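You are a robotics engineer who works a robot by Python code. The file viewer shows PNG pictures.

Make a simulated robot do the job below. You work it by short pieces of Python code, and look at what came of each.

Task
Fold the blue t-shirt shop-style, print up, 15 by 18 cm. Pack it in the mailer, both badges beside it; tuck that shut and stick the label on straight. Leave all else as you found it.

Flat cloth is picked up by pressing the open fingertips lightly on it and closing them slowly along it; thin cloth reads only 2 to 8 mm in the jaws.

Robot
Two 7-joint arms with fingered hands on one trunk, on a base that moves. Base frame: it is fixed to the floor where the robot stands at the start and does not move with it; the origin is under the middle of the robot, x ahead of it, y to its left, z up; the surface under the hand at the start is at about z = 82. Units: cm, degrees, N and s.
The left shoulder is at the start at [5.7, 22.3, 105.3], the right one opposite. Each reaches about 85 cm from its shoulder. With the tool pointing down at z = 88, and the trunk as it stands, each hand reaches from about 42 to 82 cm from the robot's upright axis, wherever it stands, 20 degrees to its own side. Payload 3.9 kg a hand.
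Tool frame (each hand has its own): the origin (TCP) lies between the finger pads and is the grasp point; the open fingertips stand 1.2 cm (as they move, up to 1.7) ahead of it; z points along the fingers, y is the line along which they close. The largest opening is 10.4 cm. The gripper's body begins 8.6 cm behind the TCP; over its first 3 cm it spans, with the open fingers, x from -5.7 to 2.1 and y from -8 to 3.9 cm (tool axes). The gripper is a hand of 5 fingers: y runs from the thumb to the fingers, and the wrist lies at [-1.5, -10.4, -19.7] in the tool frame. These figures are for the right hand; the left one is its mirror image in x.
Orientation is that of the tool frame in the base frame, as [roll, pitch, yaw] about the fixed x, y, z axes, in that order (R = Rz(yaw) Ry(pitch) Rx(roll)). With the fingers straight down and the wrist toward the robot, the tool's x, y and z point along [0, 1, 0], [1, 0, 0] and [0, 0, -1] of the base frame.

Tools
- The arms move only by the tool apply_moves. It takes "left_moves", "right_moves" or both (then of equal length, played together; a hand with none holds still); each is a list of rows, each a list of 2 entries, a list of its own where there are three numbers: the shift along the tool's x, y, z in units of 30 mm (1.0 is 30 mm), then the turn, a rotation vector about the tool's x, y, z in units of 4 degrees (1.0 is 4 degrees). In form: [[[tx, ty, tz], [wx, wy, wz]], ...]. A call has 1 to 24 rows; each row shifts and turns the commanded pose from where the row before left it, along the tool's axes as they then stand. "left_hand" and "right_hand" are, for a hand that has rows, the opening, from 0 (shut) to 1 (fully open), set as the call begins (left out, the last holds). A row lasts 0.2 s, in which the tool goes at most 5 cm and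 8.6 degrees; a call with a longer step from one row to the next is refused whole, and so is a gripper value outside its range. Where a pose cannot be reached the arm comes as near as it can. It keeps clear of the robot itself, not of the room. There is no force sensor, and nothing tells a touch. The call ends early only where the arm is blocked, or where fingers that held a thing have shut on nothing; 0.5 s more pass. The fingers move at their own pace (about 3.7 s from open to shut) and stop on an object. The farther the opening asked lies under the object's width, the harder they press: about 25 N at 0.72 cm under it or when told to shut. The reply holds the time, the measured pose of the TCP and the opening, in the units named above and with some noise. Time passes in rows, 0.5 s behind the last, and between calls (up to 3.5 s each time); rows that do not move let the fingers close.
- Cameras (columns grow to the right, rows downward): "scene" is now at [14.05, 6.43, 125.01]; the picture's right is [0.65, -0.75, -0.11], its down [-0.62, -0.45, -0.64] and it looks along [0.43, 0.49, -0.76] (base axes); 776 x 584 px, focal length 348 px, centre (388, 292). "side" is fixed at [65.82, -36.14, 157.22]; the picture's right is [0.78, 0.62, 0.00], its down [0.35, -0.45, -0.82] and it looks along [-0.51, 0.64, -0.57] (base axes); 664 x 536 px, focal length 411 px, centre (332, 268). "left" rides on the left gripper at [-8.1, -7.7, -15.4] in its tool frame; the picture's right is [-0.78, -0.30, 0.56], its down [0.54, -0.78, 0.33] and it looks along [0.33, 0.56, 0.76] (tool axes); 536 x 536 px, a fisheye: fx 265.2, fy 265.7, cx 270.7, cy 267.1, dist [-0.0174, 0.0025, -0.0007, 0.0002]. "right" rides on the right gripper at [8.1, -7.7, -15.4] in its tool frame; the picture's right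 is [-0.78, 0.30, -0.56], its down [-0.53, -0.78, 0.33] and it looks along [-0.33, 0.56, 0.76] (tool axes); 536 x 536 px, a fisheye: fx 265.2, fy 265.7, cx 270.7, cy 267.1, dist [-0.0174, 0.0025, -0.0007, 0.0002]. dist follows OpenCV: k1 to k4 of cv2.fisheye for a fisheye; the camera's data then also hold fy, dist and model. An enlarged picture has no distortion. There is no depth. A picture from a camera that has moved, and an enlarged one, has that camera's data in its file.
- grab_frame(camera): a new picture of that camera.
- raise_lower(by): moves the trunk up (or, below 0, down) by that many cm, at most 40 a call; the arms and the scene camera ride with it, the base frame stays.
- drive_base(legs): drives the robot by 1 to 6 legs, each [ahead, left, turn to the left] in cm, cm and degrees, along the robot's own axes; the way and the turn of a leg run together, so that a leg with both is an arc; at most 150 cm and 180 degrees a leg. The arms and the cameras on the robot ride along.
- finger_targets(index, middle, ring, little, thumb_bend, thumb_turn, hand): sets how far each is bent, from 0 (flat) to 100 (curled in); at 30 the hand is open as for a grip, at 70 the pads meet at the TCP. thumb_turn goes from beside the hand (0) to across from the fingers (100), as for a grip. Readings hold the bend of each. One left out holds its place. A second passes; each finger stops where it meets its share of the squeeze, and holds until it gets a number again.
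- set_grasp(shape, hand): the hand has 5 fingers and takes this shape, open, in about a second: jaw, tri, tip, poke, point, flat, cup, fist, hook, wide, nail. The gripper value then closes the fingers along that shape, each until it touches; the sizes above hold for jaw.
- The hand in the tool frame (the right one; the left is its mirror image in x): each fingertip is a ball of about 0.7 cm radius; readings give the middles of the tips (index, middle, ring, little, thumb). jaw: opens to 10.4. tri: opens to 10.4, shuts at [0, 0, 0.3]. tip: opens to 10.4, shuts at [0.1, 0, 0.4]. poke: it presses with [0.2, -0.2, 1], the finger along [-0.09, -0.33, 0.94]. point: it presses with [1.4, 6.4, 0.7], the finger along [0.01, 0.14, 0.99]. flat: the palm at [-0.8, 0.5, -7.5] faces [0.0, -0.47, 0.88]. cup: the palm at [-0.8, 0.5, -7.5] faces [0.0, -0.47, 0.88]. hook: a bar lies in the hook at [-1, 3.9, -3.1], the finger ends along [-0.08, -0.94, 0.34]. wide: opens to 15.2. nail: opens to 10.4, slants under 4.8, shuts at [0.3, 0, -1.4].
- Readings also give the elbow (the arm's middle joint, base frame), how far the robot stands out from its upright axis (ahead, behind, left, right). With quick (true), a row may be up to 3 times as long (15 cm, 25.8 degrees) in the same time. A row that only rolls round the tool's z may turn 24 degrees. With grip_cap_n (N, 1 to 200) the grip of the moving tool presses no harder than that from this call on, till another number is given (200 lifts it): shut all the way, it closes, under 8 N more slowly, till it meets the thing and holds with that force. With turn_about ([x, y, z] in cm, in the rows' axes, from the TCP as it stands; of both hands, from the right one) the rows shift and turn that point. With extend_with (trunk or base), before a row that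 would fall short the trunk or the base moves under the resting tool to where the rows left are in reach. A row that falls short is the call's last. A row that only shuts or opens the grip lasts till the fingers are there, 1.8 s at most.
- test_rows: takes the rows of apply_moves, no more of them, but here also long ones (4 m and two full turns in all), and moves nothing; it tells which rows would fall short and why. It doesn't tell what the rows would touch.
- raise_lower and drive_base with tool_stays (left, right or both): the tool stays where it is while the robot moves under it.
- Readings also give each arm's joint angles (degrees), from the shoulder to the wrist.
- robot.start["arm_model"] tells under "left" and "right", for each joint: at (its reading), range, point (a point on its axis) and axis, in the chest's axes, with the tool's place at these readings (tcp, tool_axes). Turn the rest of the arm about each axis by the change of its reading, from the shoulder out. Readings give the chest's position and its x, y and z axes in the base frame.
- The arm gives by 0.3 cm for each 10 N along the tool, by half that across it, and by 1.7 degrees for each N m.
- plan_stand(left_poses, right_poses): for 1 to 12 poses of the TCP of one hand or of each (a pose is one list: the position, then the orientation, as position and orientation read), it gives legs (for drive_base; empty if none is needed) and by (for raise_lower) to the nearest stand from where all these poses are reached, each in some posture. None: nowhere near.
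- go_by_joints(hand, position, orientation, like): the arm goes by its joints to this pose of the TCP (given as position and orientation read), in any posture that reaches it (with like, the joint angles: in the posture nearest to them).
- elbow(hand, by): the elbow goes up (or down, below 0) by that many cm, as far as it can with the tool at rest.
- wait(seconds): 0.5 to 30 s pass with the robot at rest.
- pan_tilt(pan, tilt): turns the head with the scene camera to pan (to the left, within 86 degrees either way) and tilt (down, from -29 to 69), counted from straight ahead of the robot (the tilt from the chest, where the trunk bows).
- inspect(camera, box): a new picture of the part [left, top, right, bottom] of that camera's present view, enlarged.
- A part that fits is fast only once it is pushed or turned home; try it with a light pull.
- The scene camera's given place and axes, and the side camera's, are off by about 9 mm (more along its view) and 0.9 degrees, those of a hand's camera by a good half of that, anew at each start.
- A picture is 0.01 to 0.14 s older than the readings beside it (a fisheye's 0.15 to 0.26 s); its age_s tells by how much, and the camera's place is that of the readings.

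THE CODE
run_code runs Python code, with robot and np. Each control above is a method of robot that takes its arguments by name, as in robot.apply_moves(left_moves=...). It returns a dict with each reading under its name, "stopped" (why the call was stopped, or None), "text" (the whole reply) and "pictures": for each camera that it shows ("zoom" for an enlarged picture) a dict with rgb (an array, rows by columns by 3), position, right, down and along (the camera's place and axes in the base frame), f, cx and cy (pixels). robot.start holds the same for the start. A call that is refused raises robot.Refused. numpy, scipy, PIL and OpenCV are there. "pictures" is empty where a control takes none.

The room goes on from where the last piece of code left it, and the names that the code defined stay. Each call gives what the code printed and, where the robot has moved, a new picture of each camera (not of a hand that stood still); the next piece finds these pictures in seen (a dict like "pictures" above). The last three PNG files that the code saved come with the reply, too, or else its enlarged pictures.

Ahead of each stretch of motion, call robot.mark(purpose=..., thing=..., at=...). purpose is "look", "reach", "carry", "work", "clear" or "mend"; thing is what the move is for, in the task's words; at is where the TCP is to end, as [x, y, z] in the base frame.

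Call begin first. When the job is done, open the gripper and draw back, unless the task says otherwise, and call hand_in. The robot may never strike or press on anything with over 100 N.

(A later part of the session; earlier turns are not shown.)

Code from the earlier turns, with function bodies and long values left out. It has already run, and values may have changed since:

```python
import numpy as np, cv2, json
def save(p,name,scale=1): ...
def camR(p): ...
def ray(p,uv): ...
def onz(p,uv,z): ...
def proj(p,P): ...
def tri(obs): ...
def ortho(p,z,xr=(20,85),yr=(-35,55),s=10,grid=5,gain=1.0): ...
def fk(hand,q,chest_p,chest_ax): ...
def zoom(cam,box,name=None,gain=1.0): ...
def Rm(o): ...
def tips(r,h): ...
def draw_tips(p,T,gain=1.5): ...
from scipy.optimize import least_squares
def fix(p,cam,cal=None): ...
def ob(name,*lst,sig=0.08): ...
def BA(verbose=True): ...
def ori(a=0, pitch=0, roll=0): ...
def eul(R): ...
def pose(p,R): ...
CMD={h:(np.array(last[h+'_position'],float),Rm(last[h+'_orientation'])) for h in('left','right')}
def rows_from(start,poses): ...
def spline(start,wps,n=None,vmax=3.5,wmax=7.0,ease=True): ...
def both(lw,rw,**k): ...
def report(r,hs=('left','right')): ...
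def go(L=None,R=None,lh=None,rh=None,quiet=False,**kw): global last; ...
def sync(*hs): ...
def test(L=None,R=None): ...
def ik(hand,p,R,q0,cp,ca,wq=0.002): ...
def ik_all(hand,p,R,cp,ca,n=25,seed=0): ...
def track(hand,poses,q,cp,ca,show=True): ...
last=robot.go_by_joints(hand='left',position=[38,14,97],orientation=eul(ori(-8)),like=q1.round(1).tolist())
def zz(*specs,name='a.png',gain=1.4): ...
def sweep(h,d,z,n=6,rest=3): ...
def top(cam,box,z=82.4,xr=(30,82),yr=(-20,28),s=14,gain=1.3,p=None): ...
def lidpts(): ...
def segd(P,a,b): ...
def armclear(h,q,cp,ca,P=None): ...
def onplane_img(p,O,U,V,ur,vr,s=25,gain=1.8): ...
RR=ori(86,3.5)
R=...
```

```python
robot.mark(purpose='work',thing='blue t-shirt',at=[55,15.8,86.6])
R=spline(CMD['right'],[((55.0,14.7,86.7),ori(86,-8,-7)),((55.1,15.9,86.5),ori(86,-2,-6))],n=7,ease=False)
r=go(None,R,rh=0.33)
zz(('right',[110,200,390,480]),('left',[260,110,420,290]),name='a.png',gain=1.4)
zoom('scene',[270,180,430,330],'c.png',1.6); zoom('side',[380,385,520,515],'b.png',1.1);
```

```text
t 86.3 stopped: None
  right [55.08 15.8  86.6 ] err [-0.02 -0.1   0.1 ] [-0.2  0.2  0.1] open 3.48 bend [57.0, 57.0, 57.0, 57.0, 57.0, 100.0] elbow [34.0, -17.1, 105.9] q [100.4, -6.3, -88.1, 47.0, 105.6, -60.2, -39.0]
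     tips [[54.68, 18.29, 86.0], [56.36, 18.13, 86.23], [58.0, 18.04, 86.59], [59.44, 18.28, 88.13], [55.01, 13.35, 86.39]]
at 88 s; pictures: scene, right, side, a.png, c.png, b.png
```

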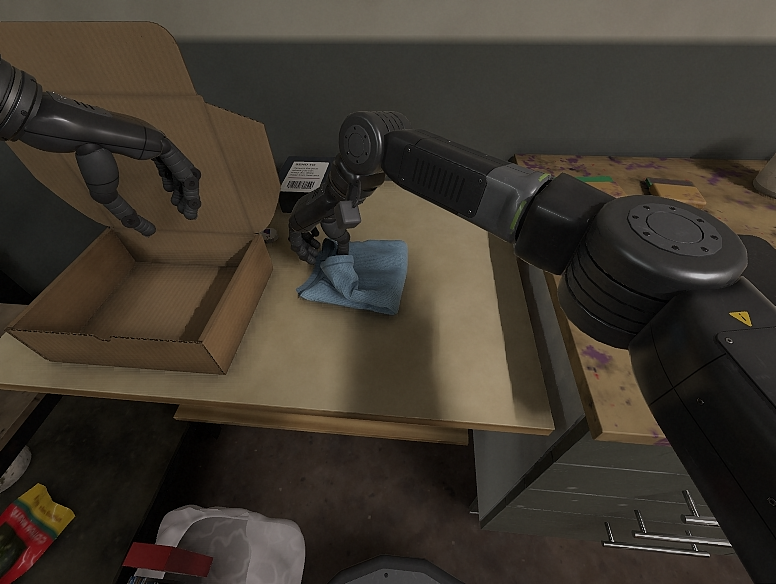

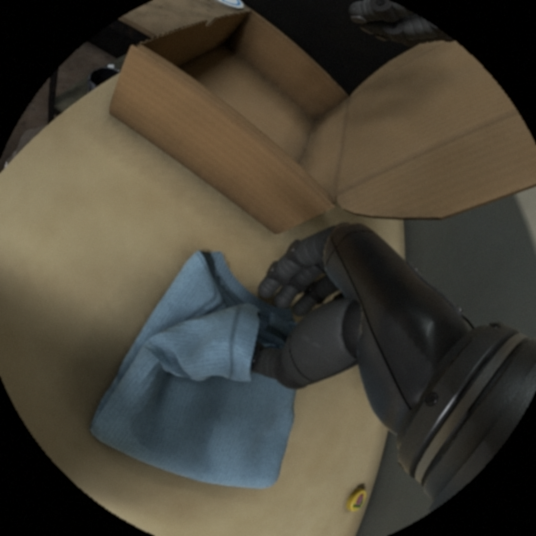

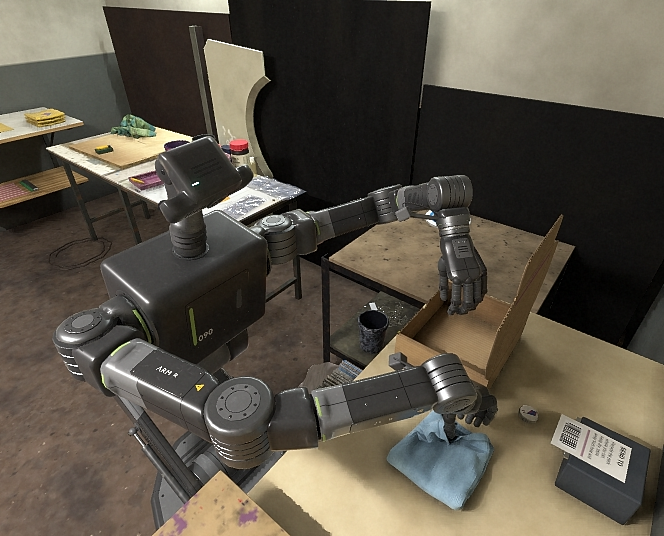

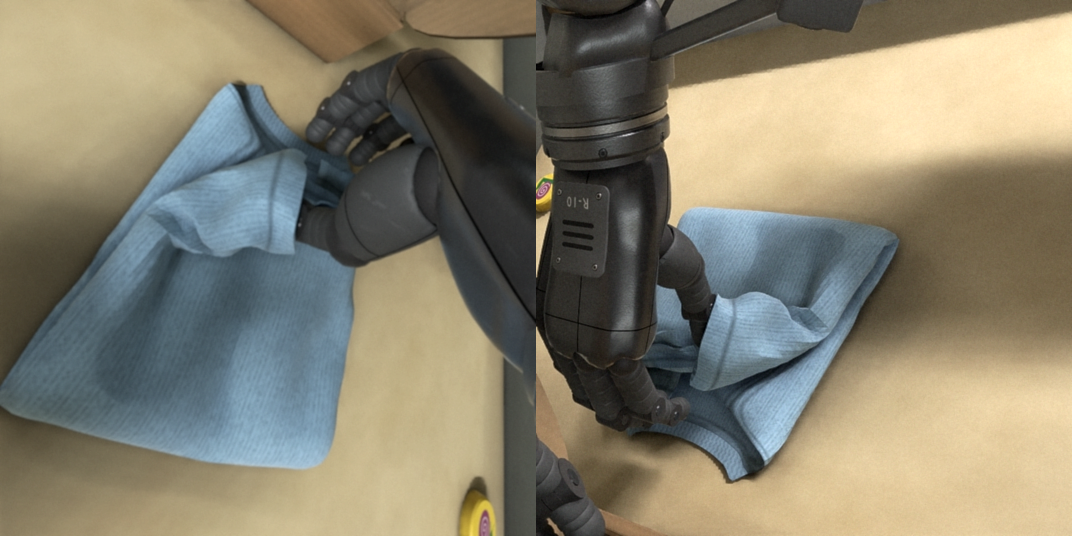

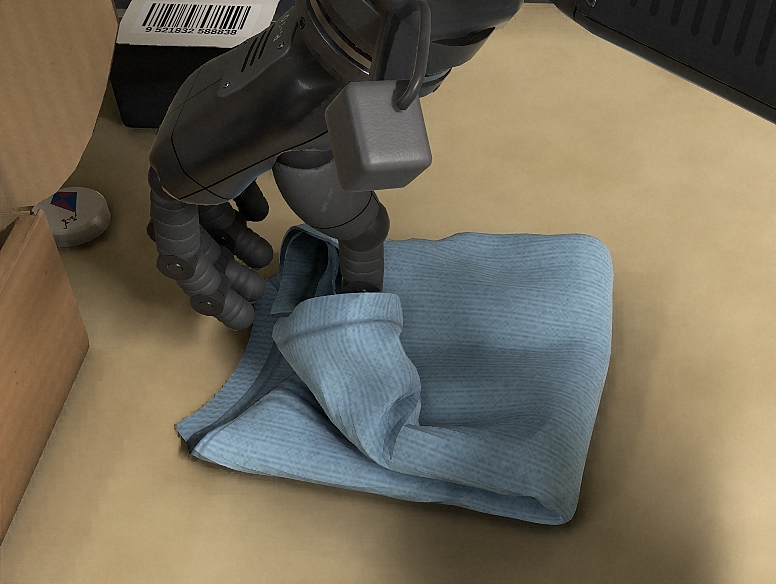

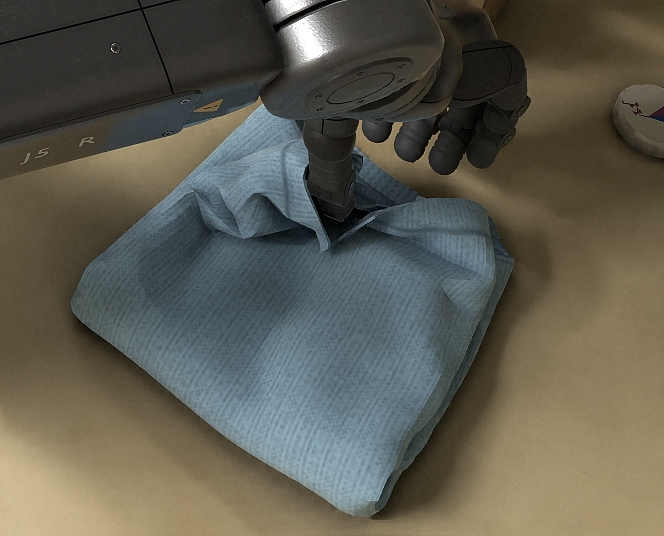

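```python
robot.mark(purpose='work',thing='blue t-shirt',at=[50.5,18.2,87])
R=spline(CMD['right'],[((53,17.2,86.6),ori(86,3,-9)),((50.5,18.4,86.9),ori(86,6,-12)),((48.5,18.3,90.5),ori(84,6,-10))],vmax=1.3)
r=go(None,R)
zz(('right',[150,240,430,520]),('left',[260,110,420,290]),name='a.png',gain=1.4)
zoom('scene',[270,180,430,330],'c.png',1.6); zoom('side',[380,385,520,515],'b.png',1.1);
```

```text
t 90.4 stopped: None
  right [48.47 18.17 90.62] err [-0.03 -0.13  0.12] [-0.2 -0.  -0.1] open 3.48 bend [57.0, 57.0, 57.0, 57.0, 57.0, 100.0] elbow [34.2, -22.5, 109.4] q [106.5, 3.2, -92.7, 76.3, 96.9, -45.5, -13.7]
     tips [[48.21, 20.74, 90.32], [49.85, 20.46, 90.67], [51.45, 20.26, 91.15], [52.76, 20.23, 92.82], [48.34, 15.77, 90.08]]
at 91 s; pictures: scene, right, side, a.png, c.png, b.png
```

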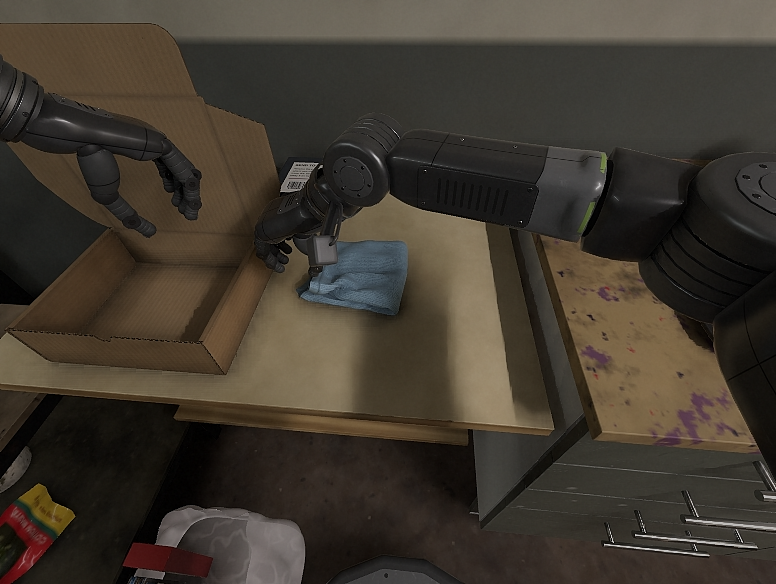

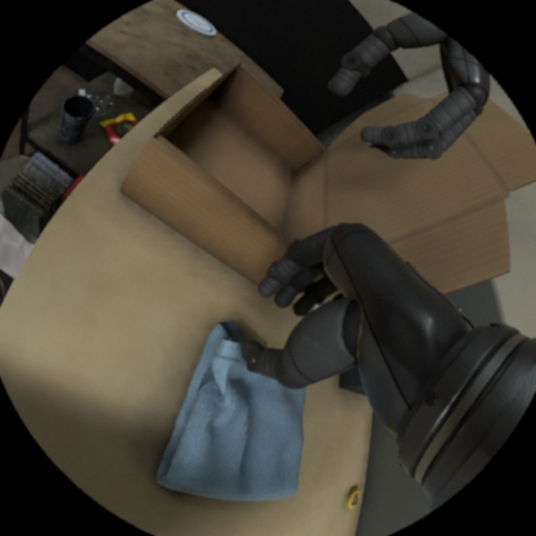

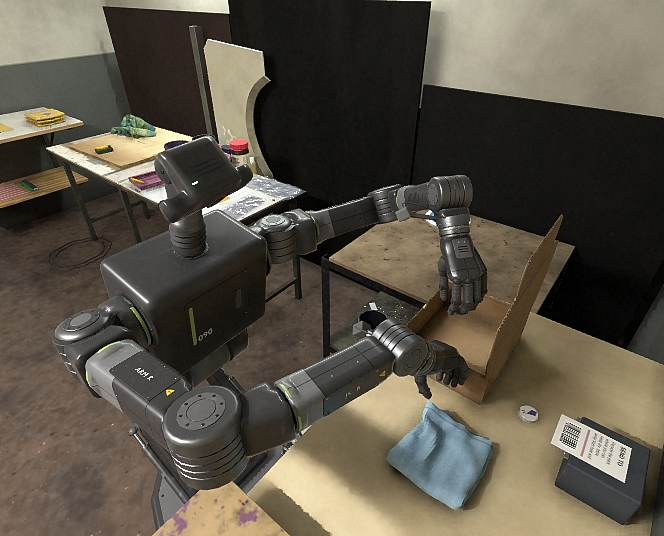

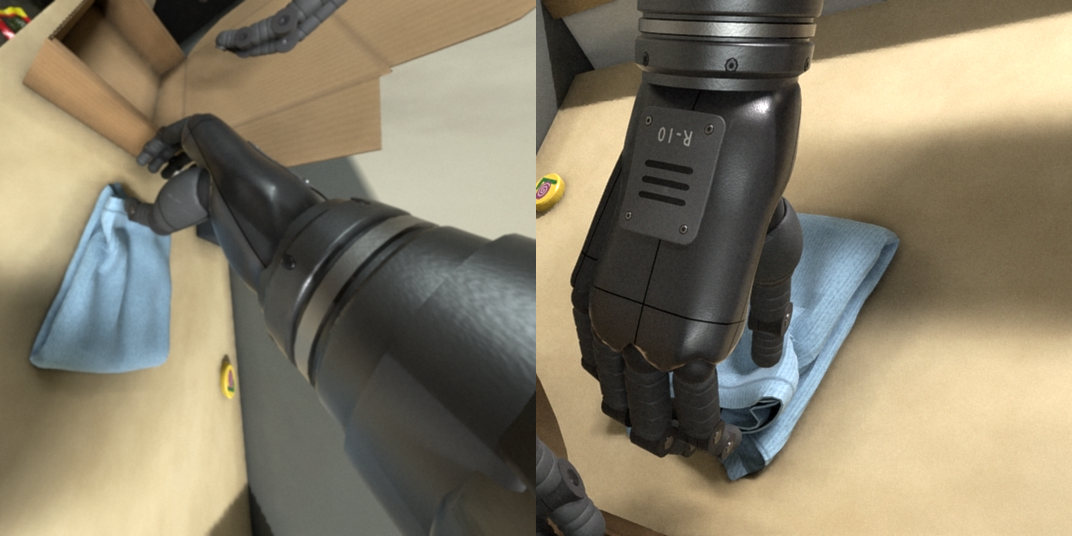

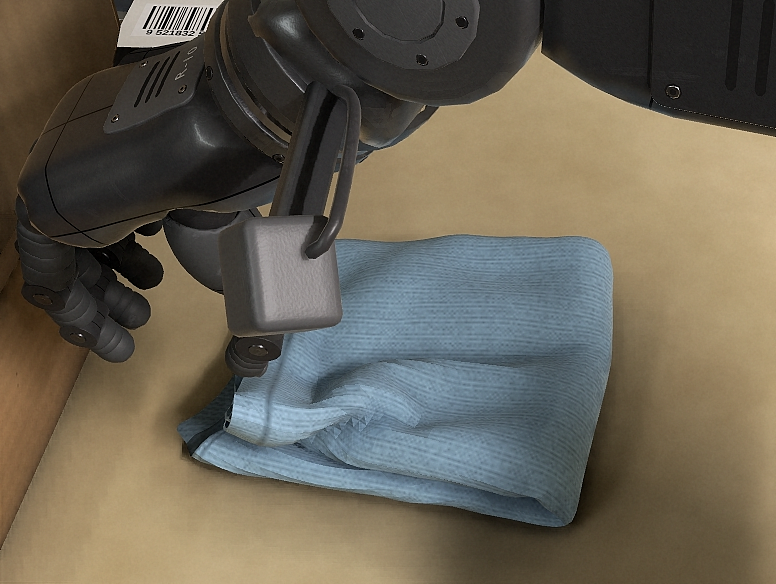

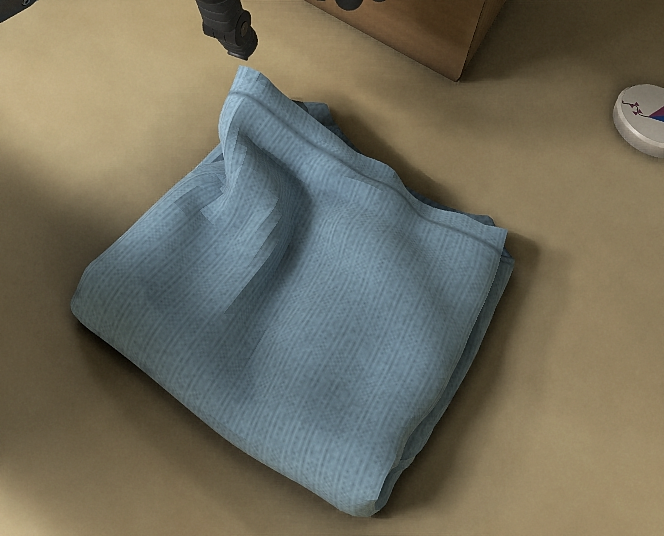

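```python
cp=np.array(last['chest position']);ca=np.array(last['chest axes'])
path=[((45,22,101),ori(-55,-8)),((47,13,99),ori(-72,-18)),((51,5,94),ori(-86,-30)),((54.3,1.5,86),ori(-90,-40)),((54.3,3.8,84.5),ori(-90,-40)),((54,6,92),ori(-90,-25)),((51,10,100),ori(-85,-5)),((46,18,108),ori(-70,15)),((44.5,30,110),ori(-40,25)),((47,40,109),ori(-10,30)),((52.5,43,103),ori(0,30)),((52.5,43,98),ori(0,30)),((46,43,93),ori(0,15)),((40,43,86),ori(0,-10))]
q=track('left',path,last['left_joint angles'],cp,ca)
r=test(L=path)
```

```text
[ 45  22 101] e 0.0 q [105.  54. -67.  99. 102. -88.  -7.] elb [ 22.  47. 108.] wr [ 42.  29. 122.]
   [47 13 99] e 0.0 q [106.  34. -72.  88. 101. -94. -16.] elb [ 30.  39. 109.] wr [ 47.  17. 121.]
   [51  5 94] e 0.0 q [106.  13. -80.  67.  95. -97. -31.] elb [ 34.  27. 109.] wr [ 53.   4. 116.]
   [54.3  1.5 86. ] e 0.0 q [101.  -3. -88.  46.  88. -95. -41.] elb [ 34.  18. 107.] wr [ 56.  -3. 108.]
   [54.3  3.8 84.5] e 0.0 q [100.   1. -89.  51.  88. -93. -41.] elb [ 35.  21. 106.] wr [ 56.  -1. 106.]
   [54  6 92] e 0.0 q [103.  13. -79.  61.  96. -93. -41.] elb [ 34.  28. 108.] wr [ 56.   7. 114.]
   [ 51  10 100] e 0.0 q [103.  30. -67.  75. 107. -89. -36.] elb [ 31.  37. 108.] wr [ 52.  19. 121.]
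   [ 46  18 108] e 0.0 q [100.  54. -55.  94. 116. -78. -24.] elb [ 22.  47. 107.] wr [ 42.  33. 124.]
   [ 44.5  30.  110. ] e 0.0 q [ 98.  79. -53. 107. 110. -62.  -8.] elb [  9.  54. 106.] wr [ 32.  43. 123.]
   [ 47  40 109] e 0.0 q [ 96.  89. -56. 112.  84. -53.  18.] elb [  4.  55. 106.] wr [ 29.  45. 121.]
   [ 52.5  43.  103. ] e 0.0 q [ 89.  85. -61. 108.  64. -47.  32.] elb [  7.  54. 105.] wr [ 34.  44. 115.]
   [52.5 43.  98. ] e 0.0 q [ 84.  87. -65. 110.  57. -39.  39.] elb [  5.  55. 105.] wr [ 34.  44. 110.]
   [46 43 93] e 0.0 q [ 83.  92. -66. 116.  69. -49.  32.] elb [  2.  55. 106.] wr [ 31.  44. 109.]
   [40 43 86] e 0.0 q [ 81.  88. -68. 112.  80. -69.  25.] elb [  5.  55. 105.] wr [ 33.  44. 107.]
left hand would fall short: row 2, 3, 4, 5, 6, 7, 8 (row 2: the arm would meet the other arm; short by 4.7 cm and 10.0 degrees; another posture of the arm reaches the last pose; with extend_with the robot looks for a place from which the rows are in reach)
left fingertips at the last pose, as now bent (base frame): [[42.2, 42.4, 85.1], [42.2, 44.1, 85.1], [42.3, 45.8, 85.4], [42.7, 47.2, 86.7], [37.6, 43.0, 86.1]]
at 91 s; pictures: scene, side
```

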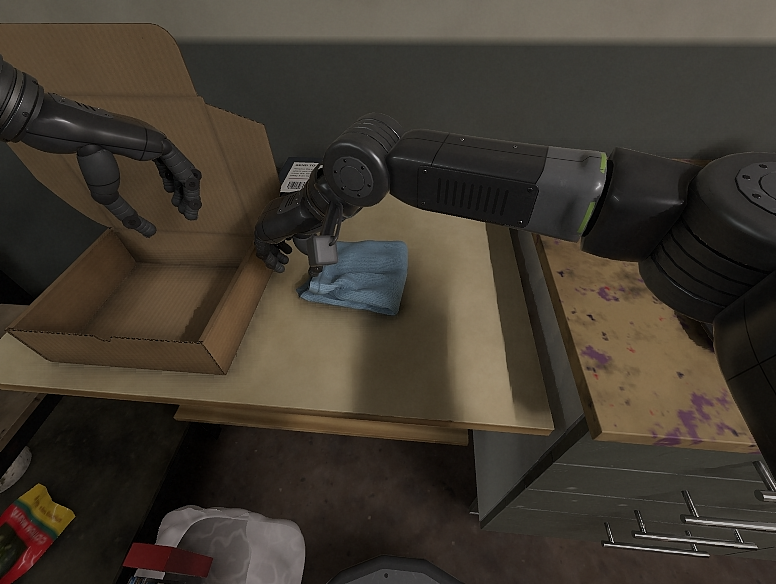

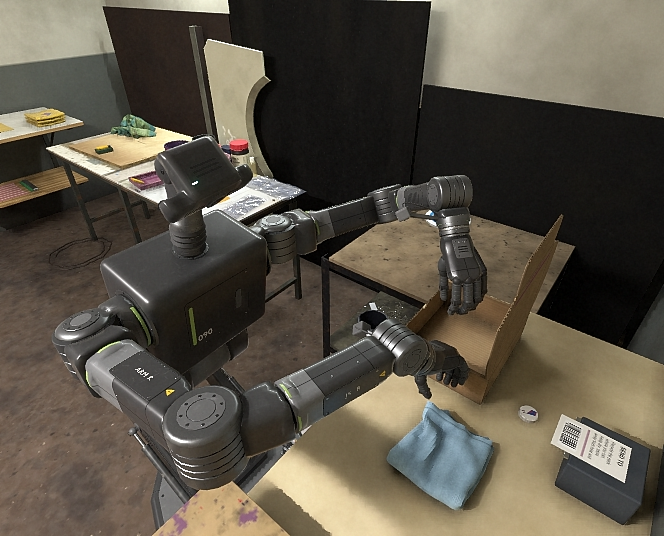

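```python
robot.mark(purpose='clear',thing='blue t-shirt',at=[46,-19,96])
R=spline(CMD['right'],[((47,10,94),ori(78,4,-6)),((46,-5,96),ori(66,2,-2)),((46,-19,96),ori(55,0,0))],vmax=3.5)
r=go(None,R)
ps=zoom('scene',[280,210,430,330],'a.png',1.5); pz=zoom('side',[380,395,510,515],'b.png',1.1)
pl=zoom('left',[270,150,400,280]); pr=zoom('right',[130,40,300,210])
save(np.clip(np.hstack([pl['rgb'],pr['rgb']])*1.3,0,255).astype(np.uint8),'c.png')
```

```text
t 94.3 stopped: None
  right [ 45.91 -19.23  96.08] err [-0.09 -0.23  0.08] [ 0.  -0.1  0.1] open 3.48 bend [57.0, 57.0, 57.0, 57.0, 57.0, 100.0] elbow [19.5, -49.6, 110.9] q [117.2, 58.7, -93.4, 106.1, 106.9, -61.8, -7.9]
     tips [[46.82, -16.84, 95.63], [48.18, -17.86, 95.7], [49.56, -18.81, 95.89], [51.0, -19.48, 97.29], [44.57, -21.27, 95.77]]
at 94 s; pictures: scene, right, side, a.png, b.png, c.png
```

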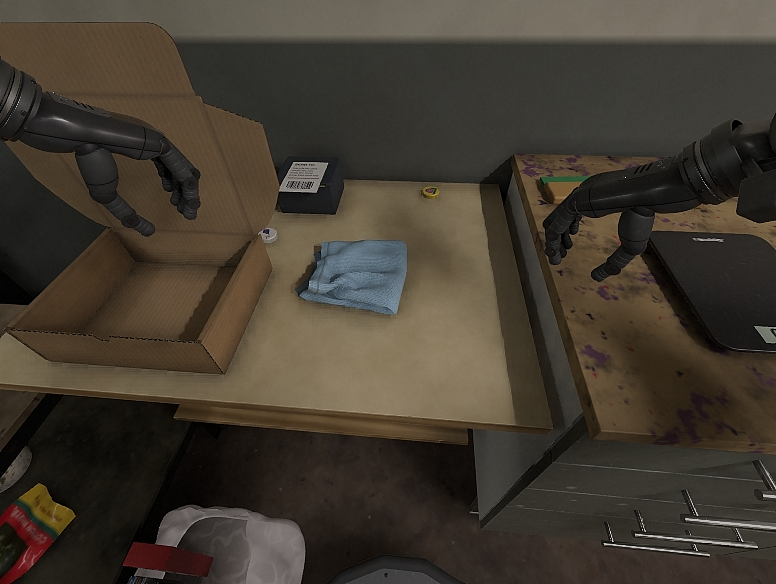

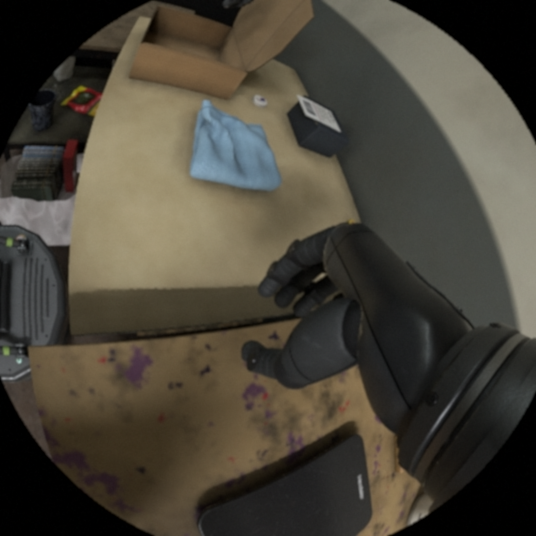

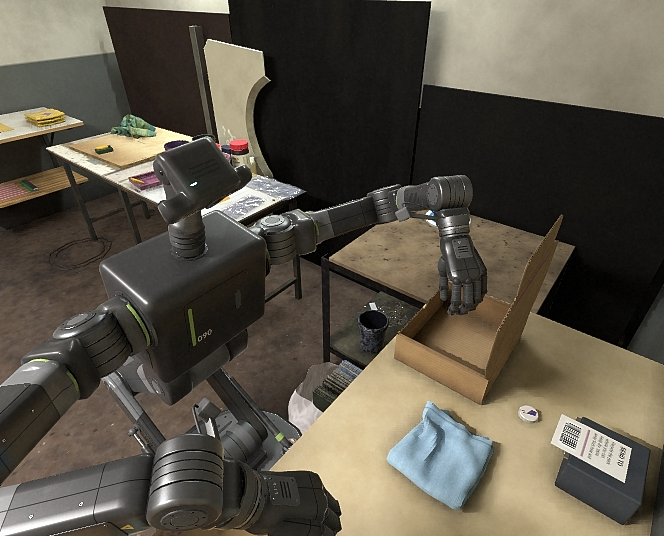

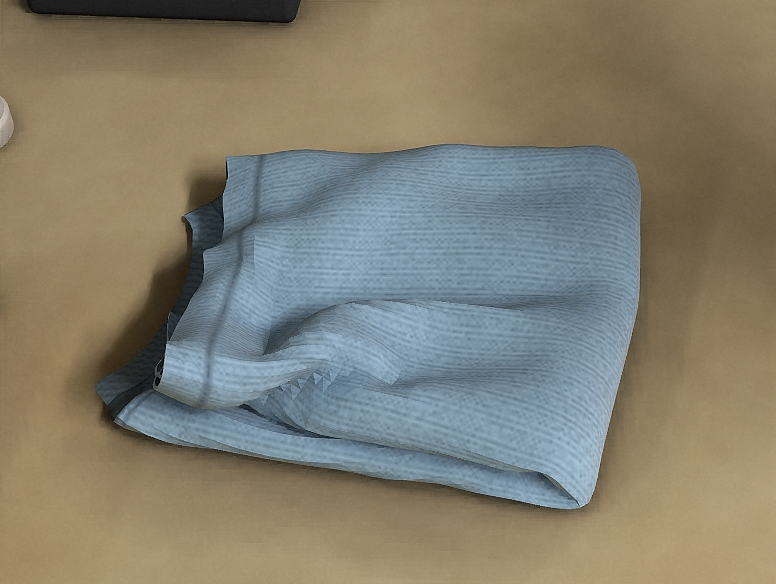

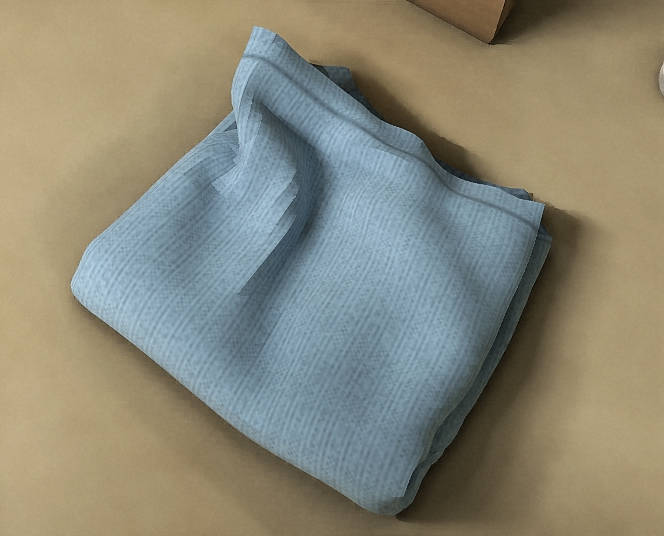

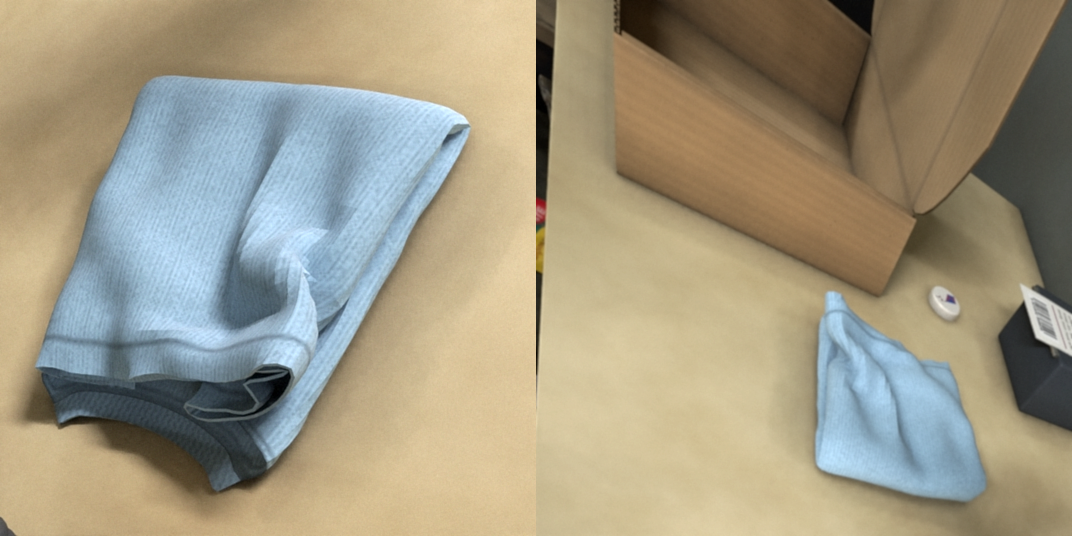

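```python
fs,fz,fl,fr=fix(ps,'scene'),fix(pz,'side'),fix(pl,'left'),fix(pr,'right')
def atx(p,pts,x):
    # silhouette polyline -> line (y,z) in the plane X=x
    H=[]
    for z in (82.5,85.0):
        P=np.array([onz(p,uv,z) for uv in pts]); o=np.argsort(P[:,0]); H.append((np.interp(x,P[o,0],P[o,1]),z))
    return np.array(H)
sil={'scene':(fs,[(591,497),(605,430),(622,365),(638,305),(641,250),(640,190)]),
     'left':(fl,[(160,76),(220,80),(290,84),(360,91),(430,105),(462,114)]),
     'side':(fz,[(76,302),(130,345),(190,392),(250,438),(310,476),(370,510)]),
     'right':(fr,[(286,471),(330,483),(370,494),(420,501),(440,500)])}
for x in (49,52,54.5,57,60):
    Ls={k:atx(p,pts,x) for k,(p,pts) in sil.items()}
    def res(c):
        out=[]
        for k,H in Ls.items():
            d=H[1]-H[0]; d/=np.linalg.norm(d); n=np.array([d[1],-d[0]]); out.append(np.dot(c[:2]-H[0],n)-c[2])
        return out+[(c[1]-c[2]-82.05)*0.5]
    s=least_squares(res,[4,83.3,1.2]); print(x,'centre y,z, r',s.x.round(2),'apex',round(s.x[0]-s.x[2],2),np.round(s.fun,2))
print('near collar tip',tri([(fs,(96,387)),(fl,(219,490)),(fz,(349,67))]))
print('far collar tip',tri([(fs,(183,215)),(fl,(61,425)),(fz,(527,189))]))
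print('hem far corner',tri([(fs,(227,157)),(fl,(38,366)),(fz,(544,204))]))
print('hem near',tri([(fs,(168,342)),(fl,(258,366)),(fz,(277,33))]))
print('fold near corner',tri([(fs,(588,503)),(fl,(469,125))]))
```

```text
49 centre y,z, r [ 3.79 82.89  0.85] apex 2.94 [-0.06  0.01  0.09 -0.04 -0.  ]
52 centre y,z, r [ 3.75 83.21  1.18] apex 2.57 [-0.04  0.01  0.05 -0.01 -0.01]
54.5 centre y,z, r [ 3.57 83.33  1.26] apex 2.31 [ 0.02 -0.01 -0.02 -0.    0.01]
57 centre y,z, r [ 3.59 83.53  1.39] apex 2.2 [ 0.11 -0.04 -0.02 -0.07  0.05]
60 centre y,z, r [ 4.1  83.91  1.8 ] apex 2.31 [ 0.08 -0.03 -0.02 -0.04  0.03]
near collar tip (array([51.42, 20.97, 82.27]), array([0.03, 0.07, 0.06]))
far collar tip (array([60.49, 20.02, 82.31]), array([0.09, 0.08, 0.04]))
hem far corner (array([61.47, 18.11, 84.52]), array([0.06, 0.05, 0.02]))
hem near (array([49.18, 16.98, 87.13]), array([0.08, 0.16, 0.13]))
fold near corner (array([47.35,  3.29, 82.33]), array([0.04, 0.04]))
at 94 s; pictures: none, as the robot has not moved
```

```python
def tcp_for(tip_tool,world,R): return np.array(world,float)-R@np.array(tip_tool,float)
THUMB=(0,-2.35,0.3)
RL=ori(-90,-22)
p1=tcp_for(THUMB,(54.5,2.9,84.8),RL); print(p1)
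robot.mark(purpose='reach',thing='blue t-shirt',at=p1.round(1).tolist())
L=spline(CMD['left'],[((45,21,101),ori(-55,-6)),((47,11,98),ori(-72,-13)),((51.5,2.5,92),ori(-86,-20)),(p1+[0,-0.9,2.5],RL),(p1,RL)],vmax=3.0)
test(L[1::2]+L[-1:])
r=go(L)
zz(('left',[170,230,370,430]),('right',[170,100,290,220]),name='a.png',gain=1.3)
zoom('side',[380,395,510,515],'b.png',1.1); zoom('scene',[280,200,450,330],'c.png',1.5);
```

```text
[54.5         0.60873596 84.19782966]
every row is in reach
left fingertips at the last pose, as now bent (base frame): [[53.9, -1.4, 82.9], [55.6, -1.4, 82.9], [57.3, -1.5, 83.2], [58.7, -2.2, 84.3], [54.5, 2.9, 84.8]]
t 99.1 stopped: None
  left [54.53  0.53 84.23] err [ 0.03 -0.08  0.03] [-0.1  0.  -0.1] open 3.27 bend [58.0, 58.0, 58.0, 58.0, 57.0, 100.0] elbow [34.3, 24.3, 103.9] q [96.2, 7.5, -80.7, 56.8, 92.4, -84.2, -41.5]
     tips [[53.99, -1.44, 83.02], [55.64, -1.43, 83.0], [57.32, -1.56, 83.3], [58.71, -2.3, 84.39], [54.51, 2.84, 84.86]]
at 99 s; pictures: scene, left, side, a.png, b.png, c.png
```

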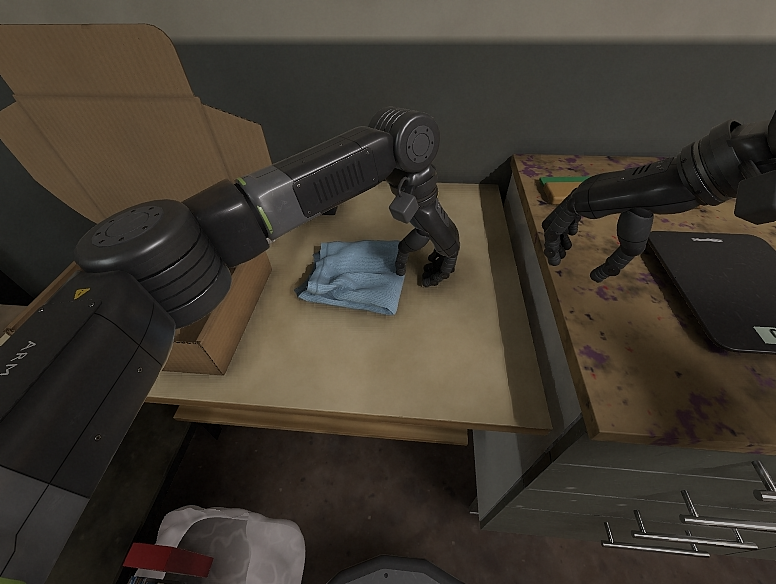

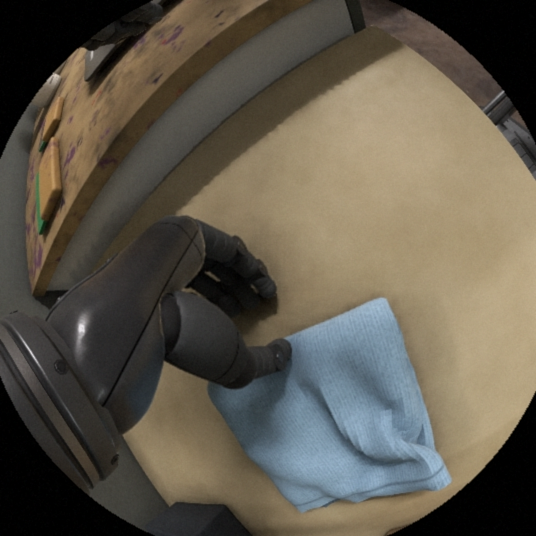

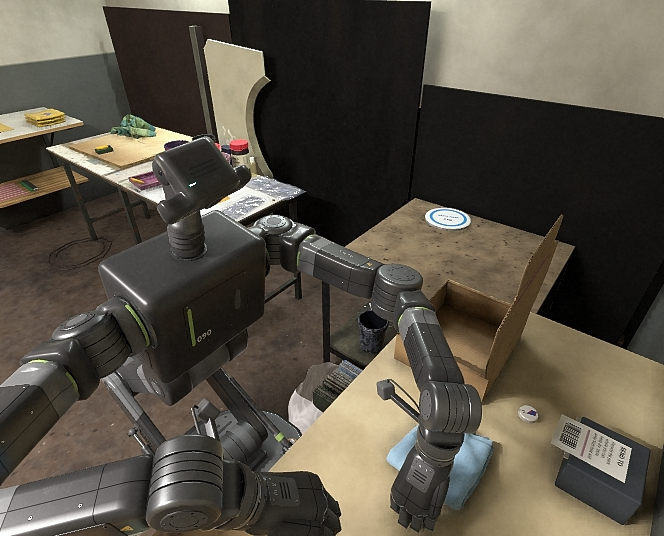

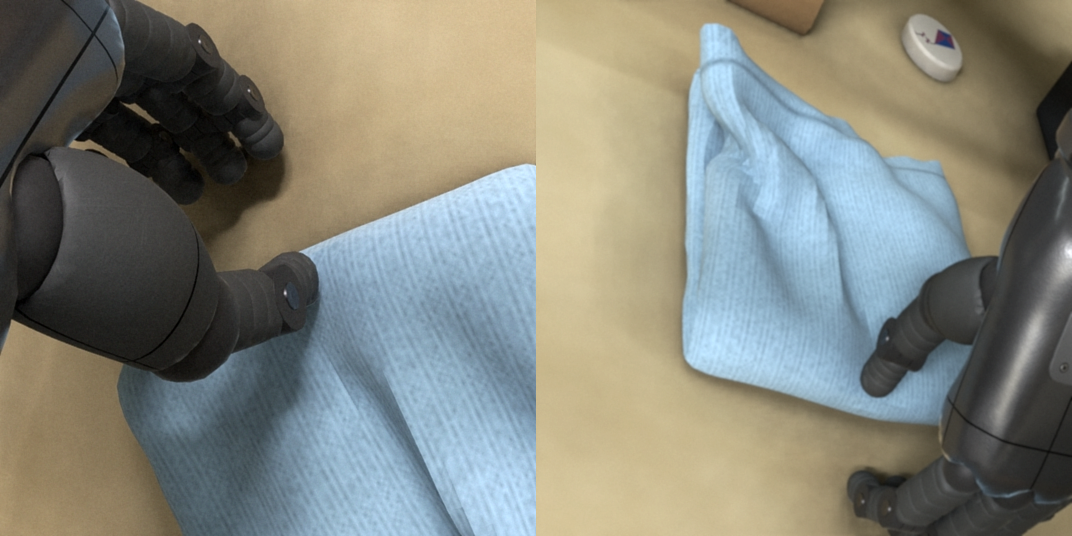

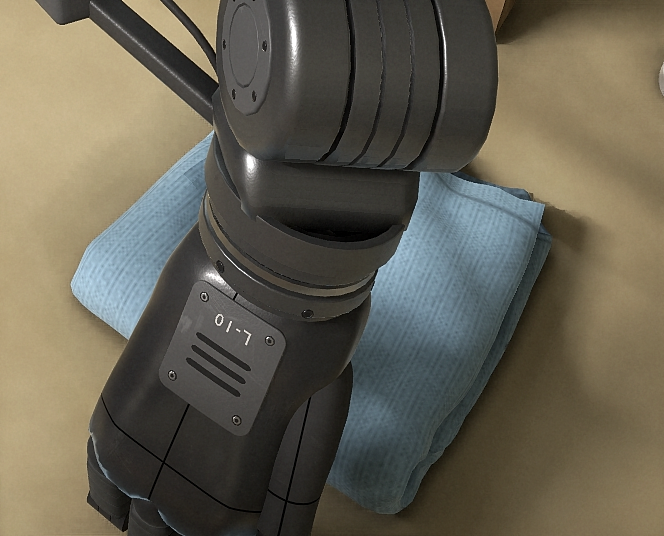

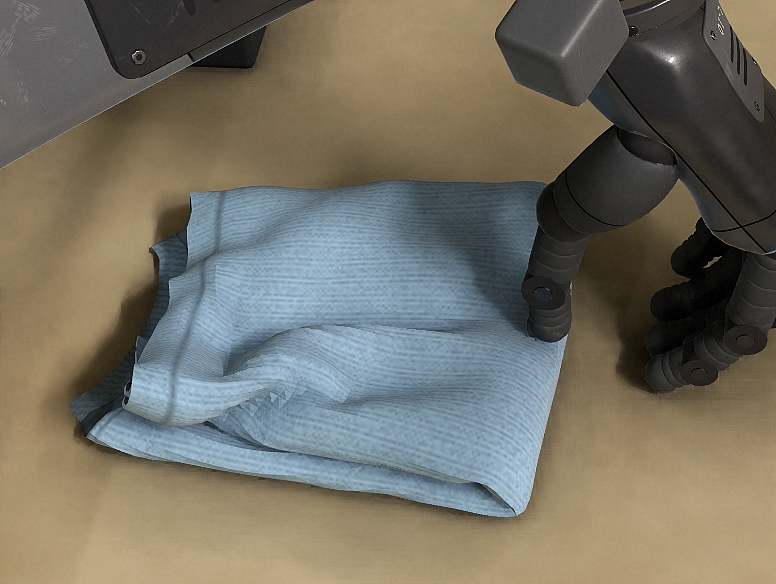

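```python
robot.mark(purpose='reach',thing='blue t-shirt',at=[54.6,3.6,84.0])
RL=ori(-90,-17)
L=spline(CMD['left'],[(tcp_for(THUMB,(54.5,3.2,84.35),RL),RL),(tcp_for(THUMB,(54.65,5.9,84.35),RL),RL)],vmax=0.7,wmax=3)
r=go(L)
zz(('left',[170,230,370,430]),('right',[170,100,290,220]),name='a.png',gain=1.3)
zoom('side',[380,395,510,515],'b.png',1.1); zoom('scene',[280,200,450,330],'c.png',1.5);
```

```text
t 101.1 stopped: None
  left [54.65  3.58 83.95] err [0.   0.02 0.  ] [-0.   0.  -0.1] open 3.27 bend [58.0, 58.0, 58.0, 58.0, 57.0, 100.0] elbow [33.7, 28.3, 102.7] q [93.8, 14.6, -77.6, 62.2, 93.8, -82.5, -43.8]
     tips [[54.11, 1.51, 82.91], [55.76, 1.53, 82.89], [57.44, 1.42, 83.2], [58.83, 0.77, 84.35], [54.6, 5.87, 84.36]]
at 101 s; pictures: scene, left, side, a.png, b.png, c.png
```

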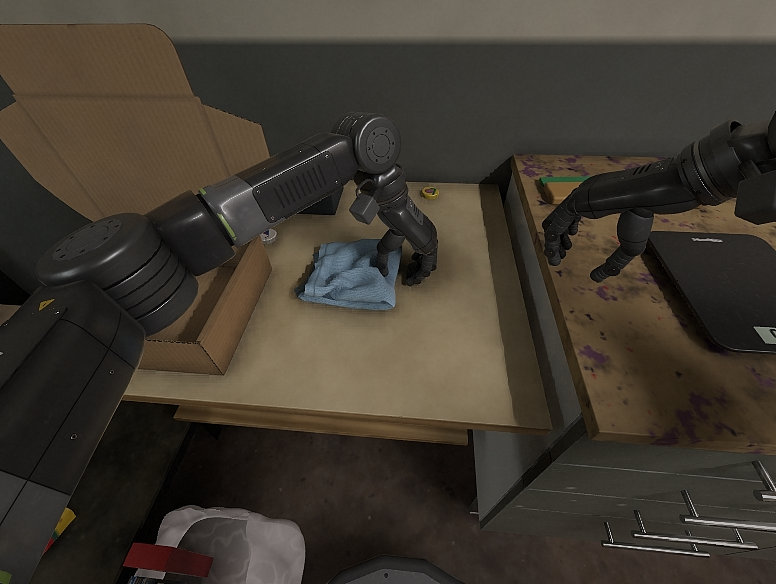

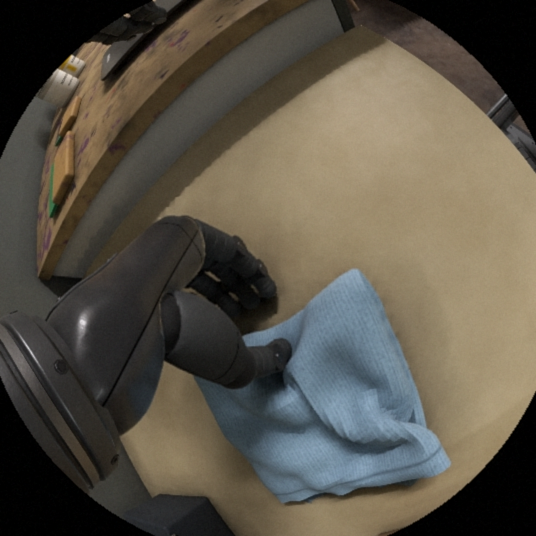

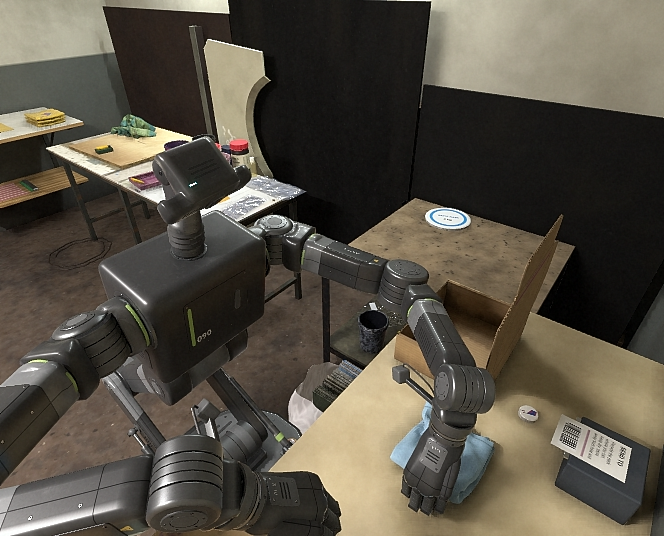

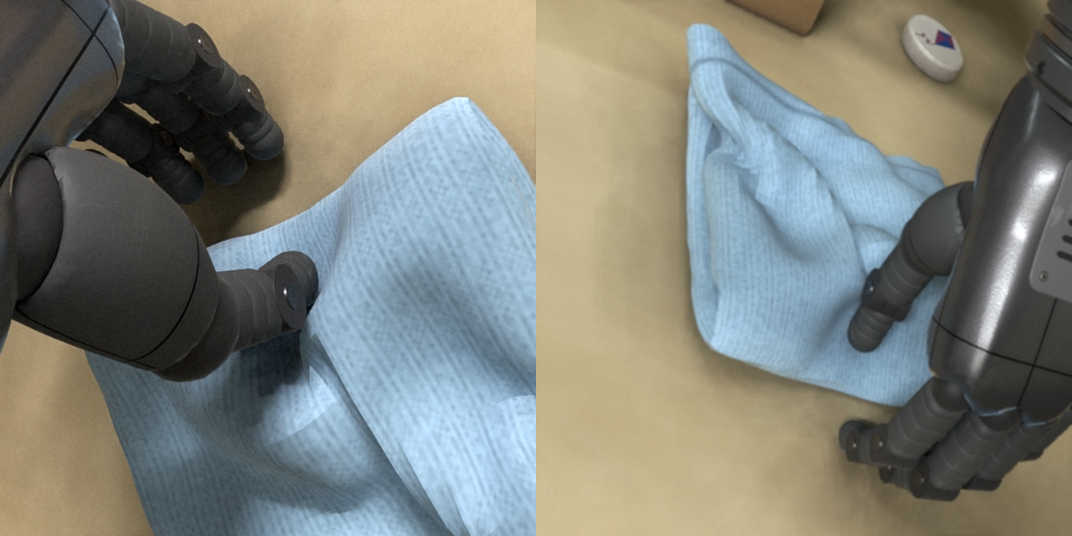

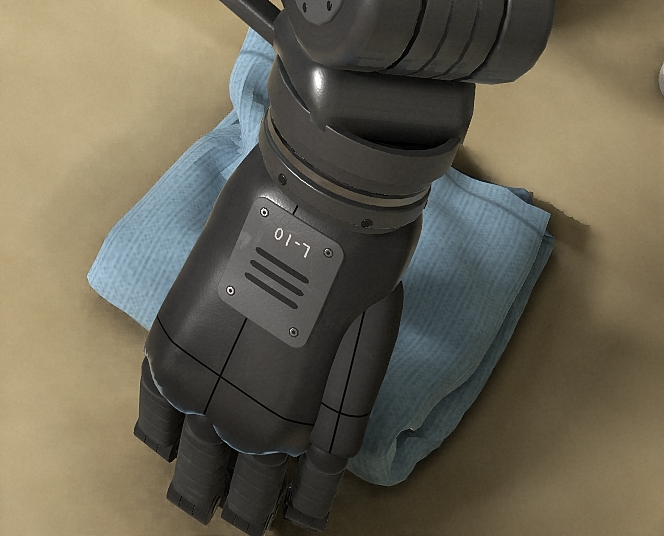

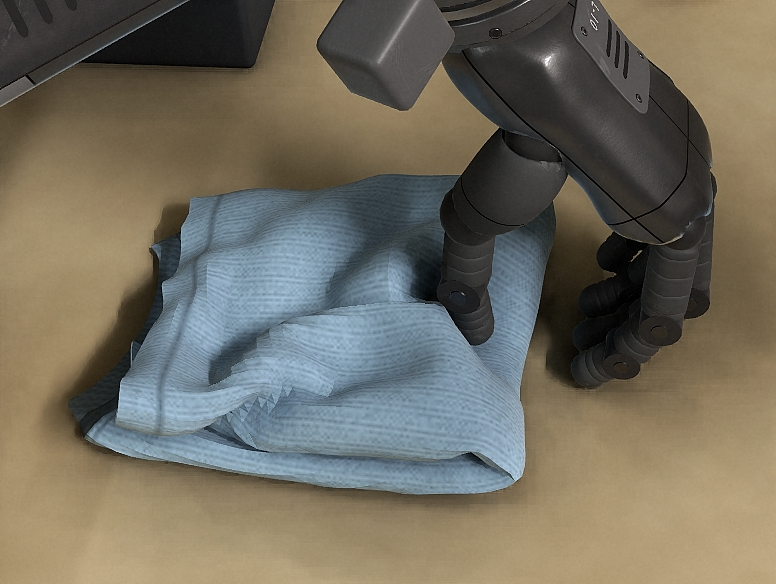

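```python
L=spline(CMD['left'],[((54.65,4.9,83.8),ori(-90,-17))],n=3,ease=False)
L+=spline(L[-1],[((54.7,5.8,84.25),ori(-90,-22))],n=4,ease=False); L+=[L[-1]]*2
r=go(L,lh=0)
zz(('left',[170,230,370,430]),('right',[170,100,290,220]),name='a.png',gain=1.3)
robot.mark(purpose='carry',thing='blue t-shirt',at=[54.7,6.6,88.3])
L=spline(CMD['left'],[((54.7,6.6,88.3),ori(-90,-18))],vmax=1.0)
r=go(L)
zz(('left',[170,230,400,460]),('right',[170,90,300,220]),name='b.png',gain=1.3)
zoom('scene',[280,180,450,330],'c.png',1.5);
```

```text
t 103.4 stopped: None
  left [54.74  5.79 84.26] err [ 0.04 -0.01  0.01] [-0.  -0.2 -0.2] open 0.0 bend [69.0, 72.0, 71.0, 72.0, 70.0, 100.0] elbow [33.7, 28.6, 103.4] q [95.2, 15.1, -79.1, 62.4, 91.9, -85.6, -43.6]
     tips [[54.05, 5.68, 83.84], [55.85, 5.98, 83.93], [57.48, 5.87, 84.15], [59.0, 5.13, 85.38], [54.67, 6.28, 84.05]]
t 105.2 stopped: None
  left [54.72  6.6  88.28] err [ 0.02  0.   -0.02] [ 0.2  0.1 -0.2] open 0.0 bend [68.0, 72.0, 72.0, 72.0, 70.0, 100.0] elbow [33.5, 30.0, 105.1] q [98.2, 17.7, -77.0, 63.2, 96.5, -87.2, -44.4]
     tips [[54.0, 6.37, 87.64], [55.53, 6.8, 88.0], [57.46, 6.67, 88.15], [59.1, 6.05, 89.4], [54.67, 6.85, 88.01]]
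at 106 s; pictures: scene, left, side, a.png, b.png, c.png
```

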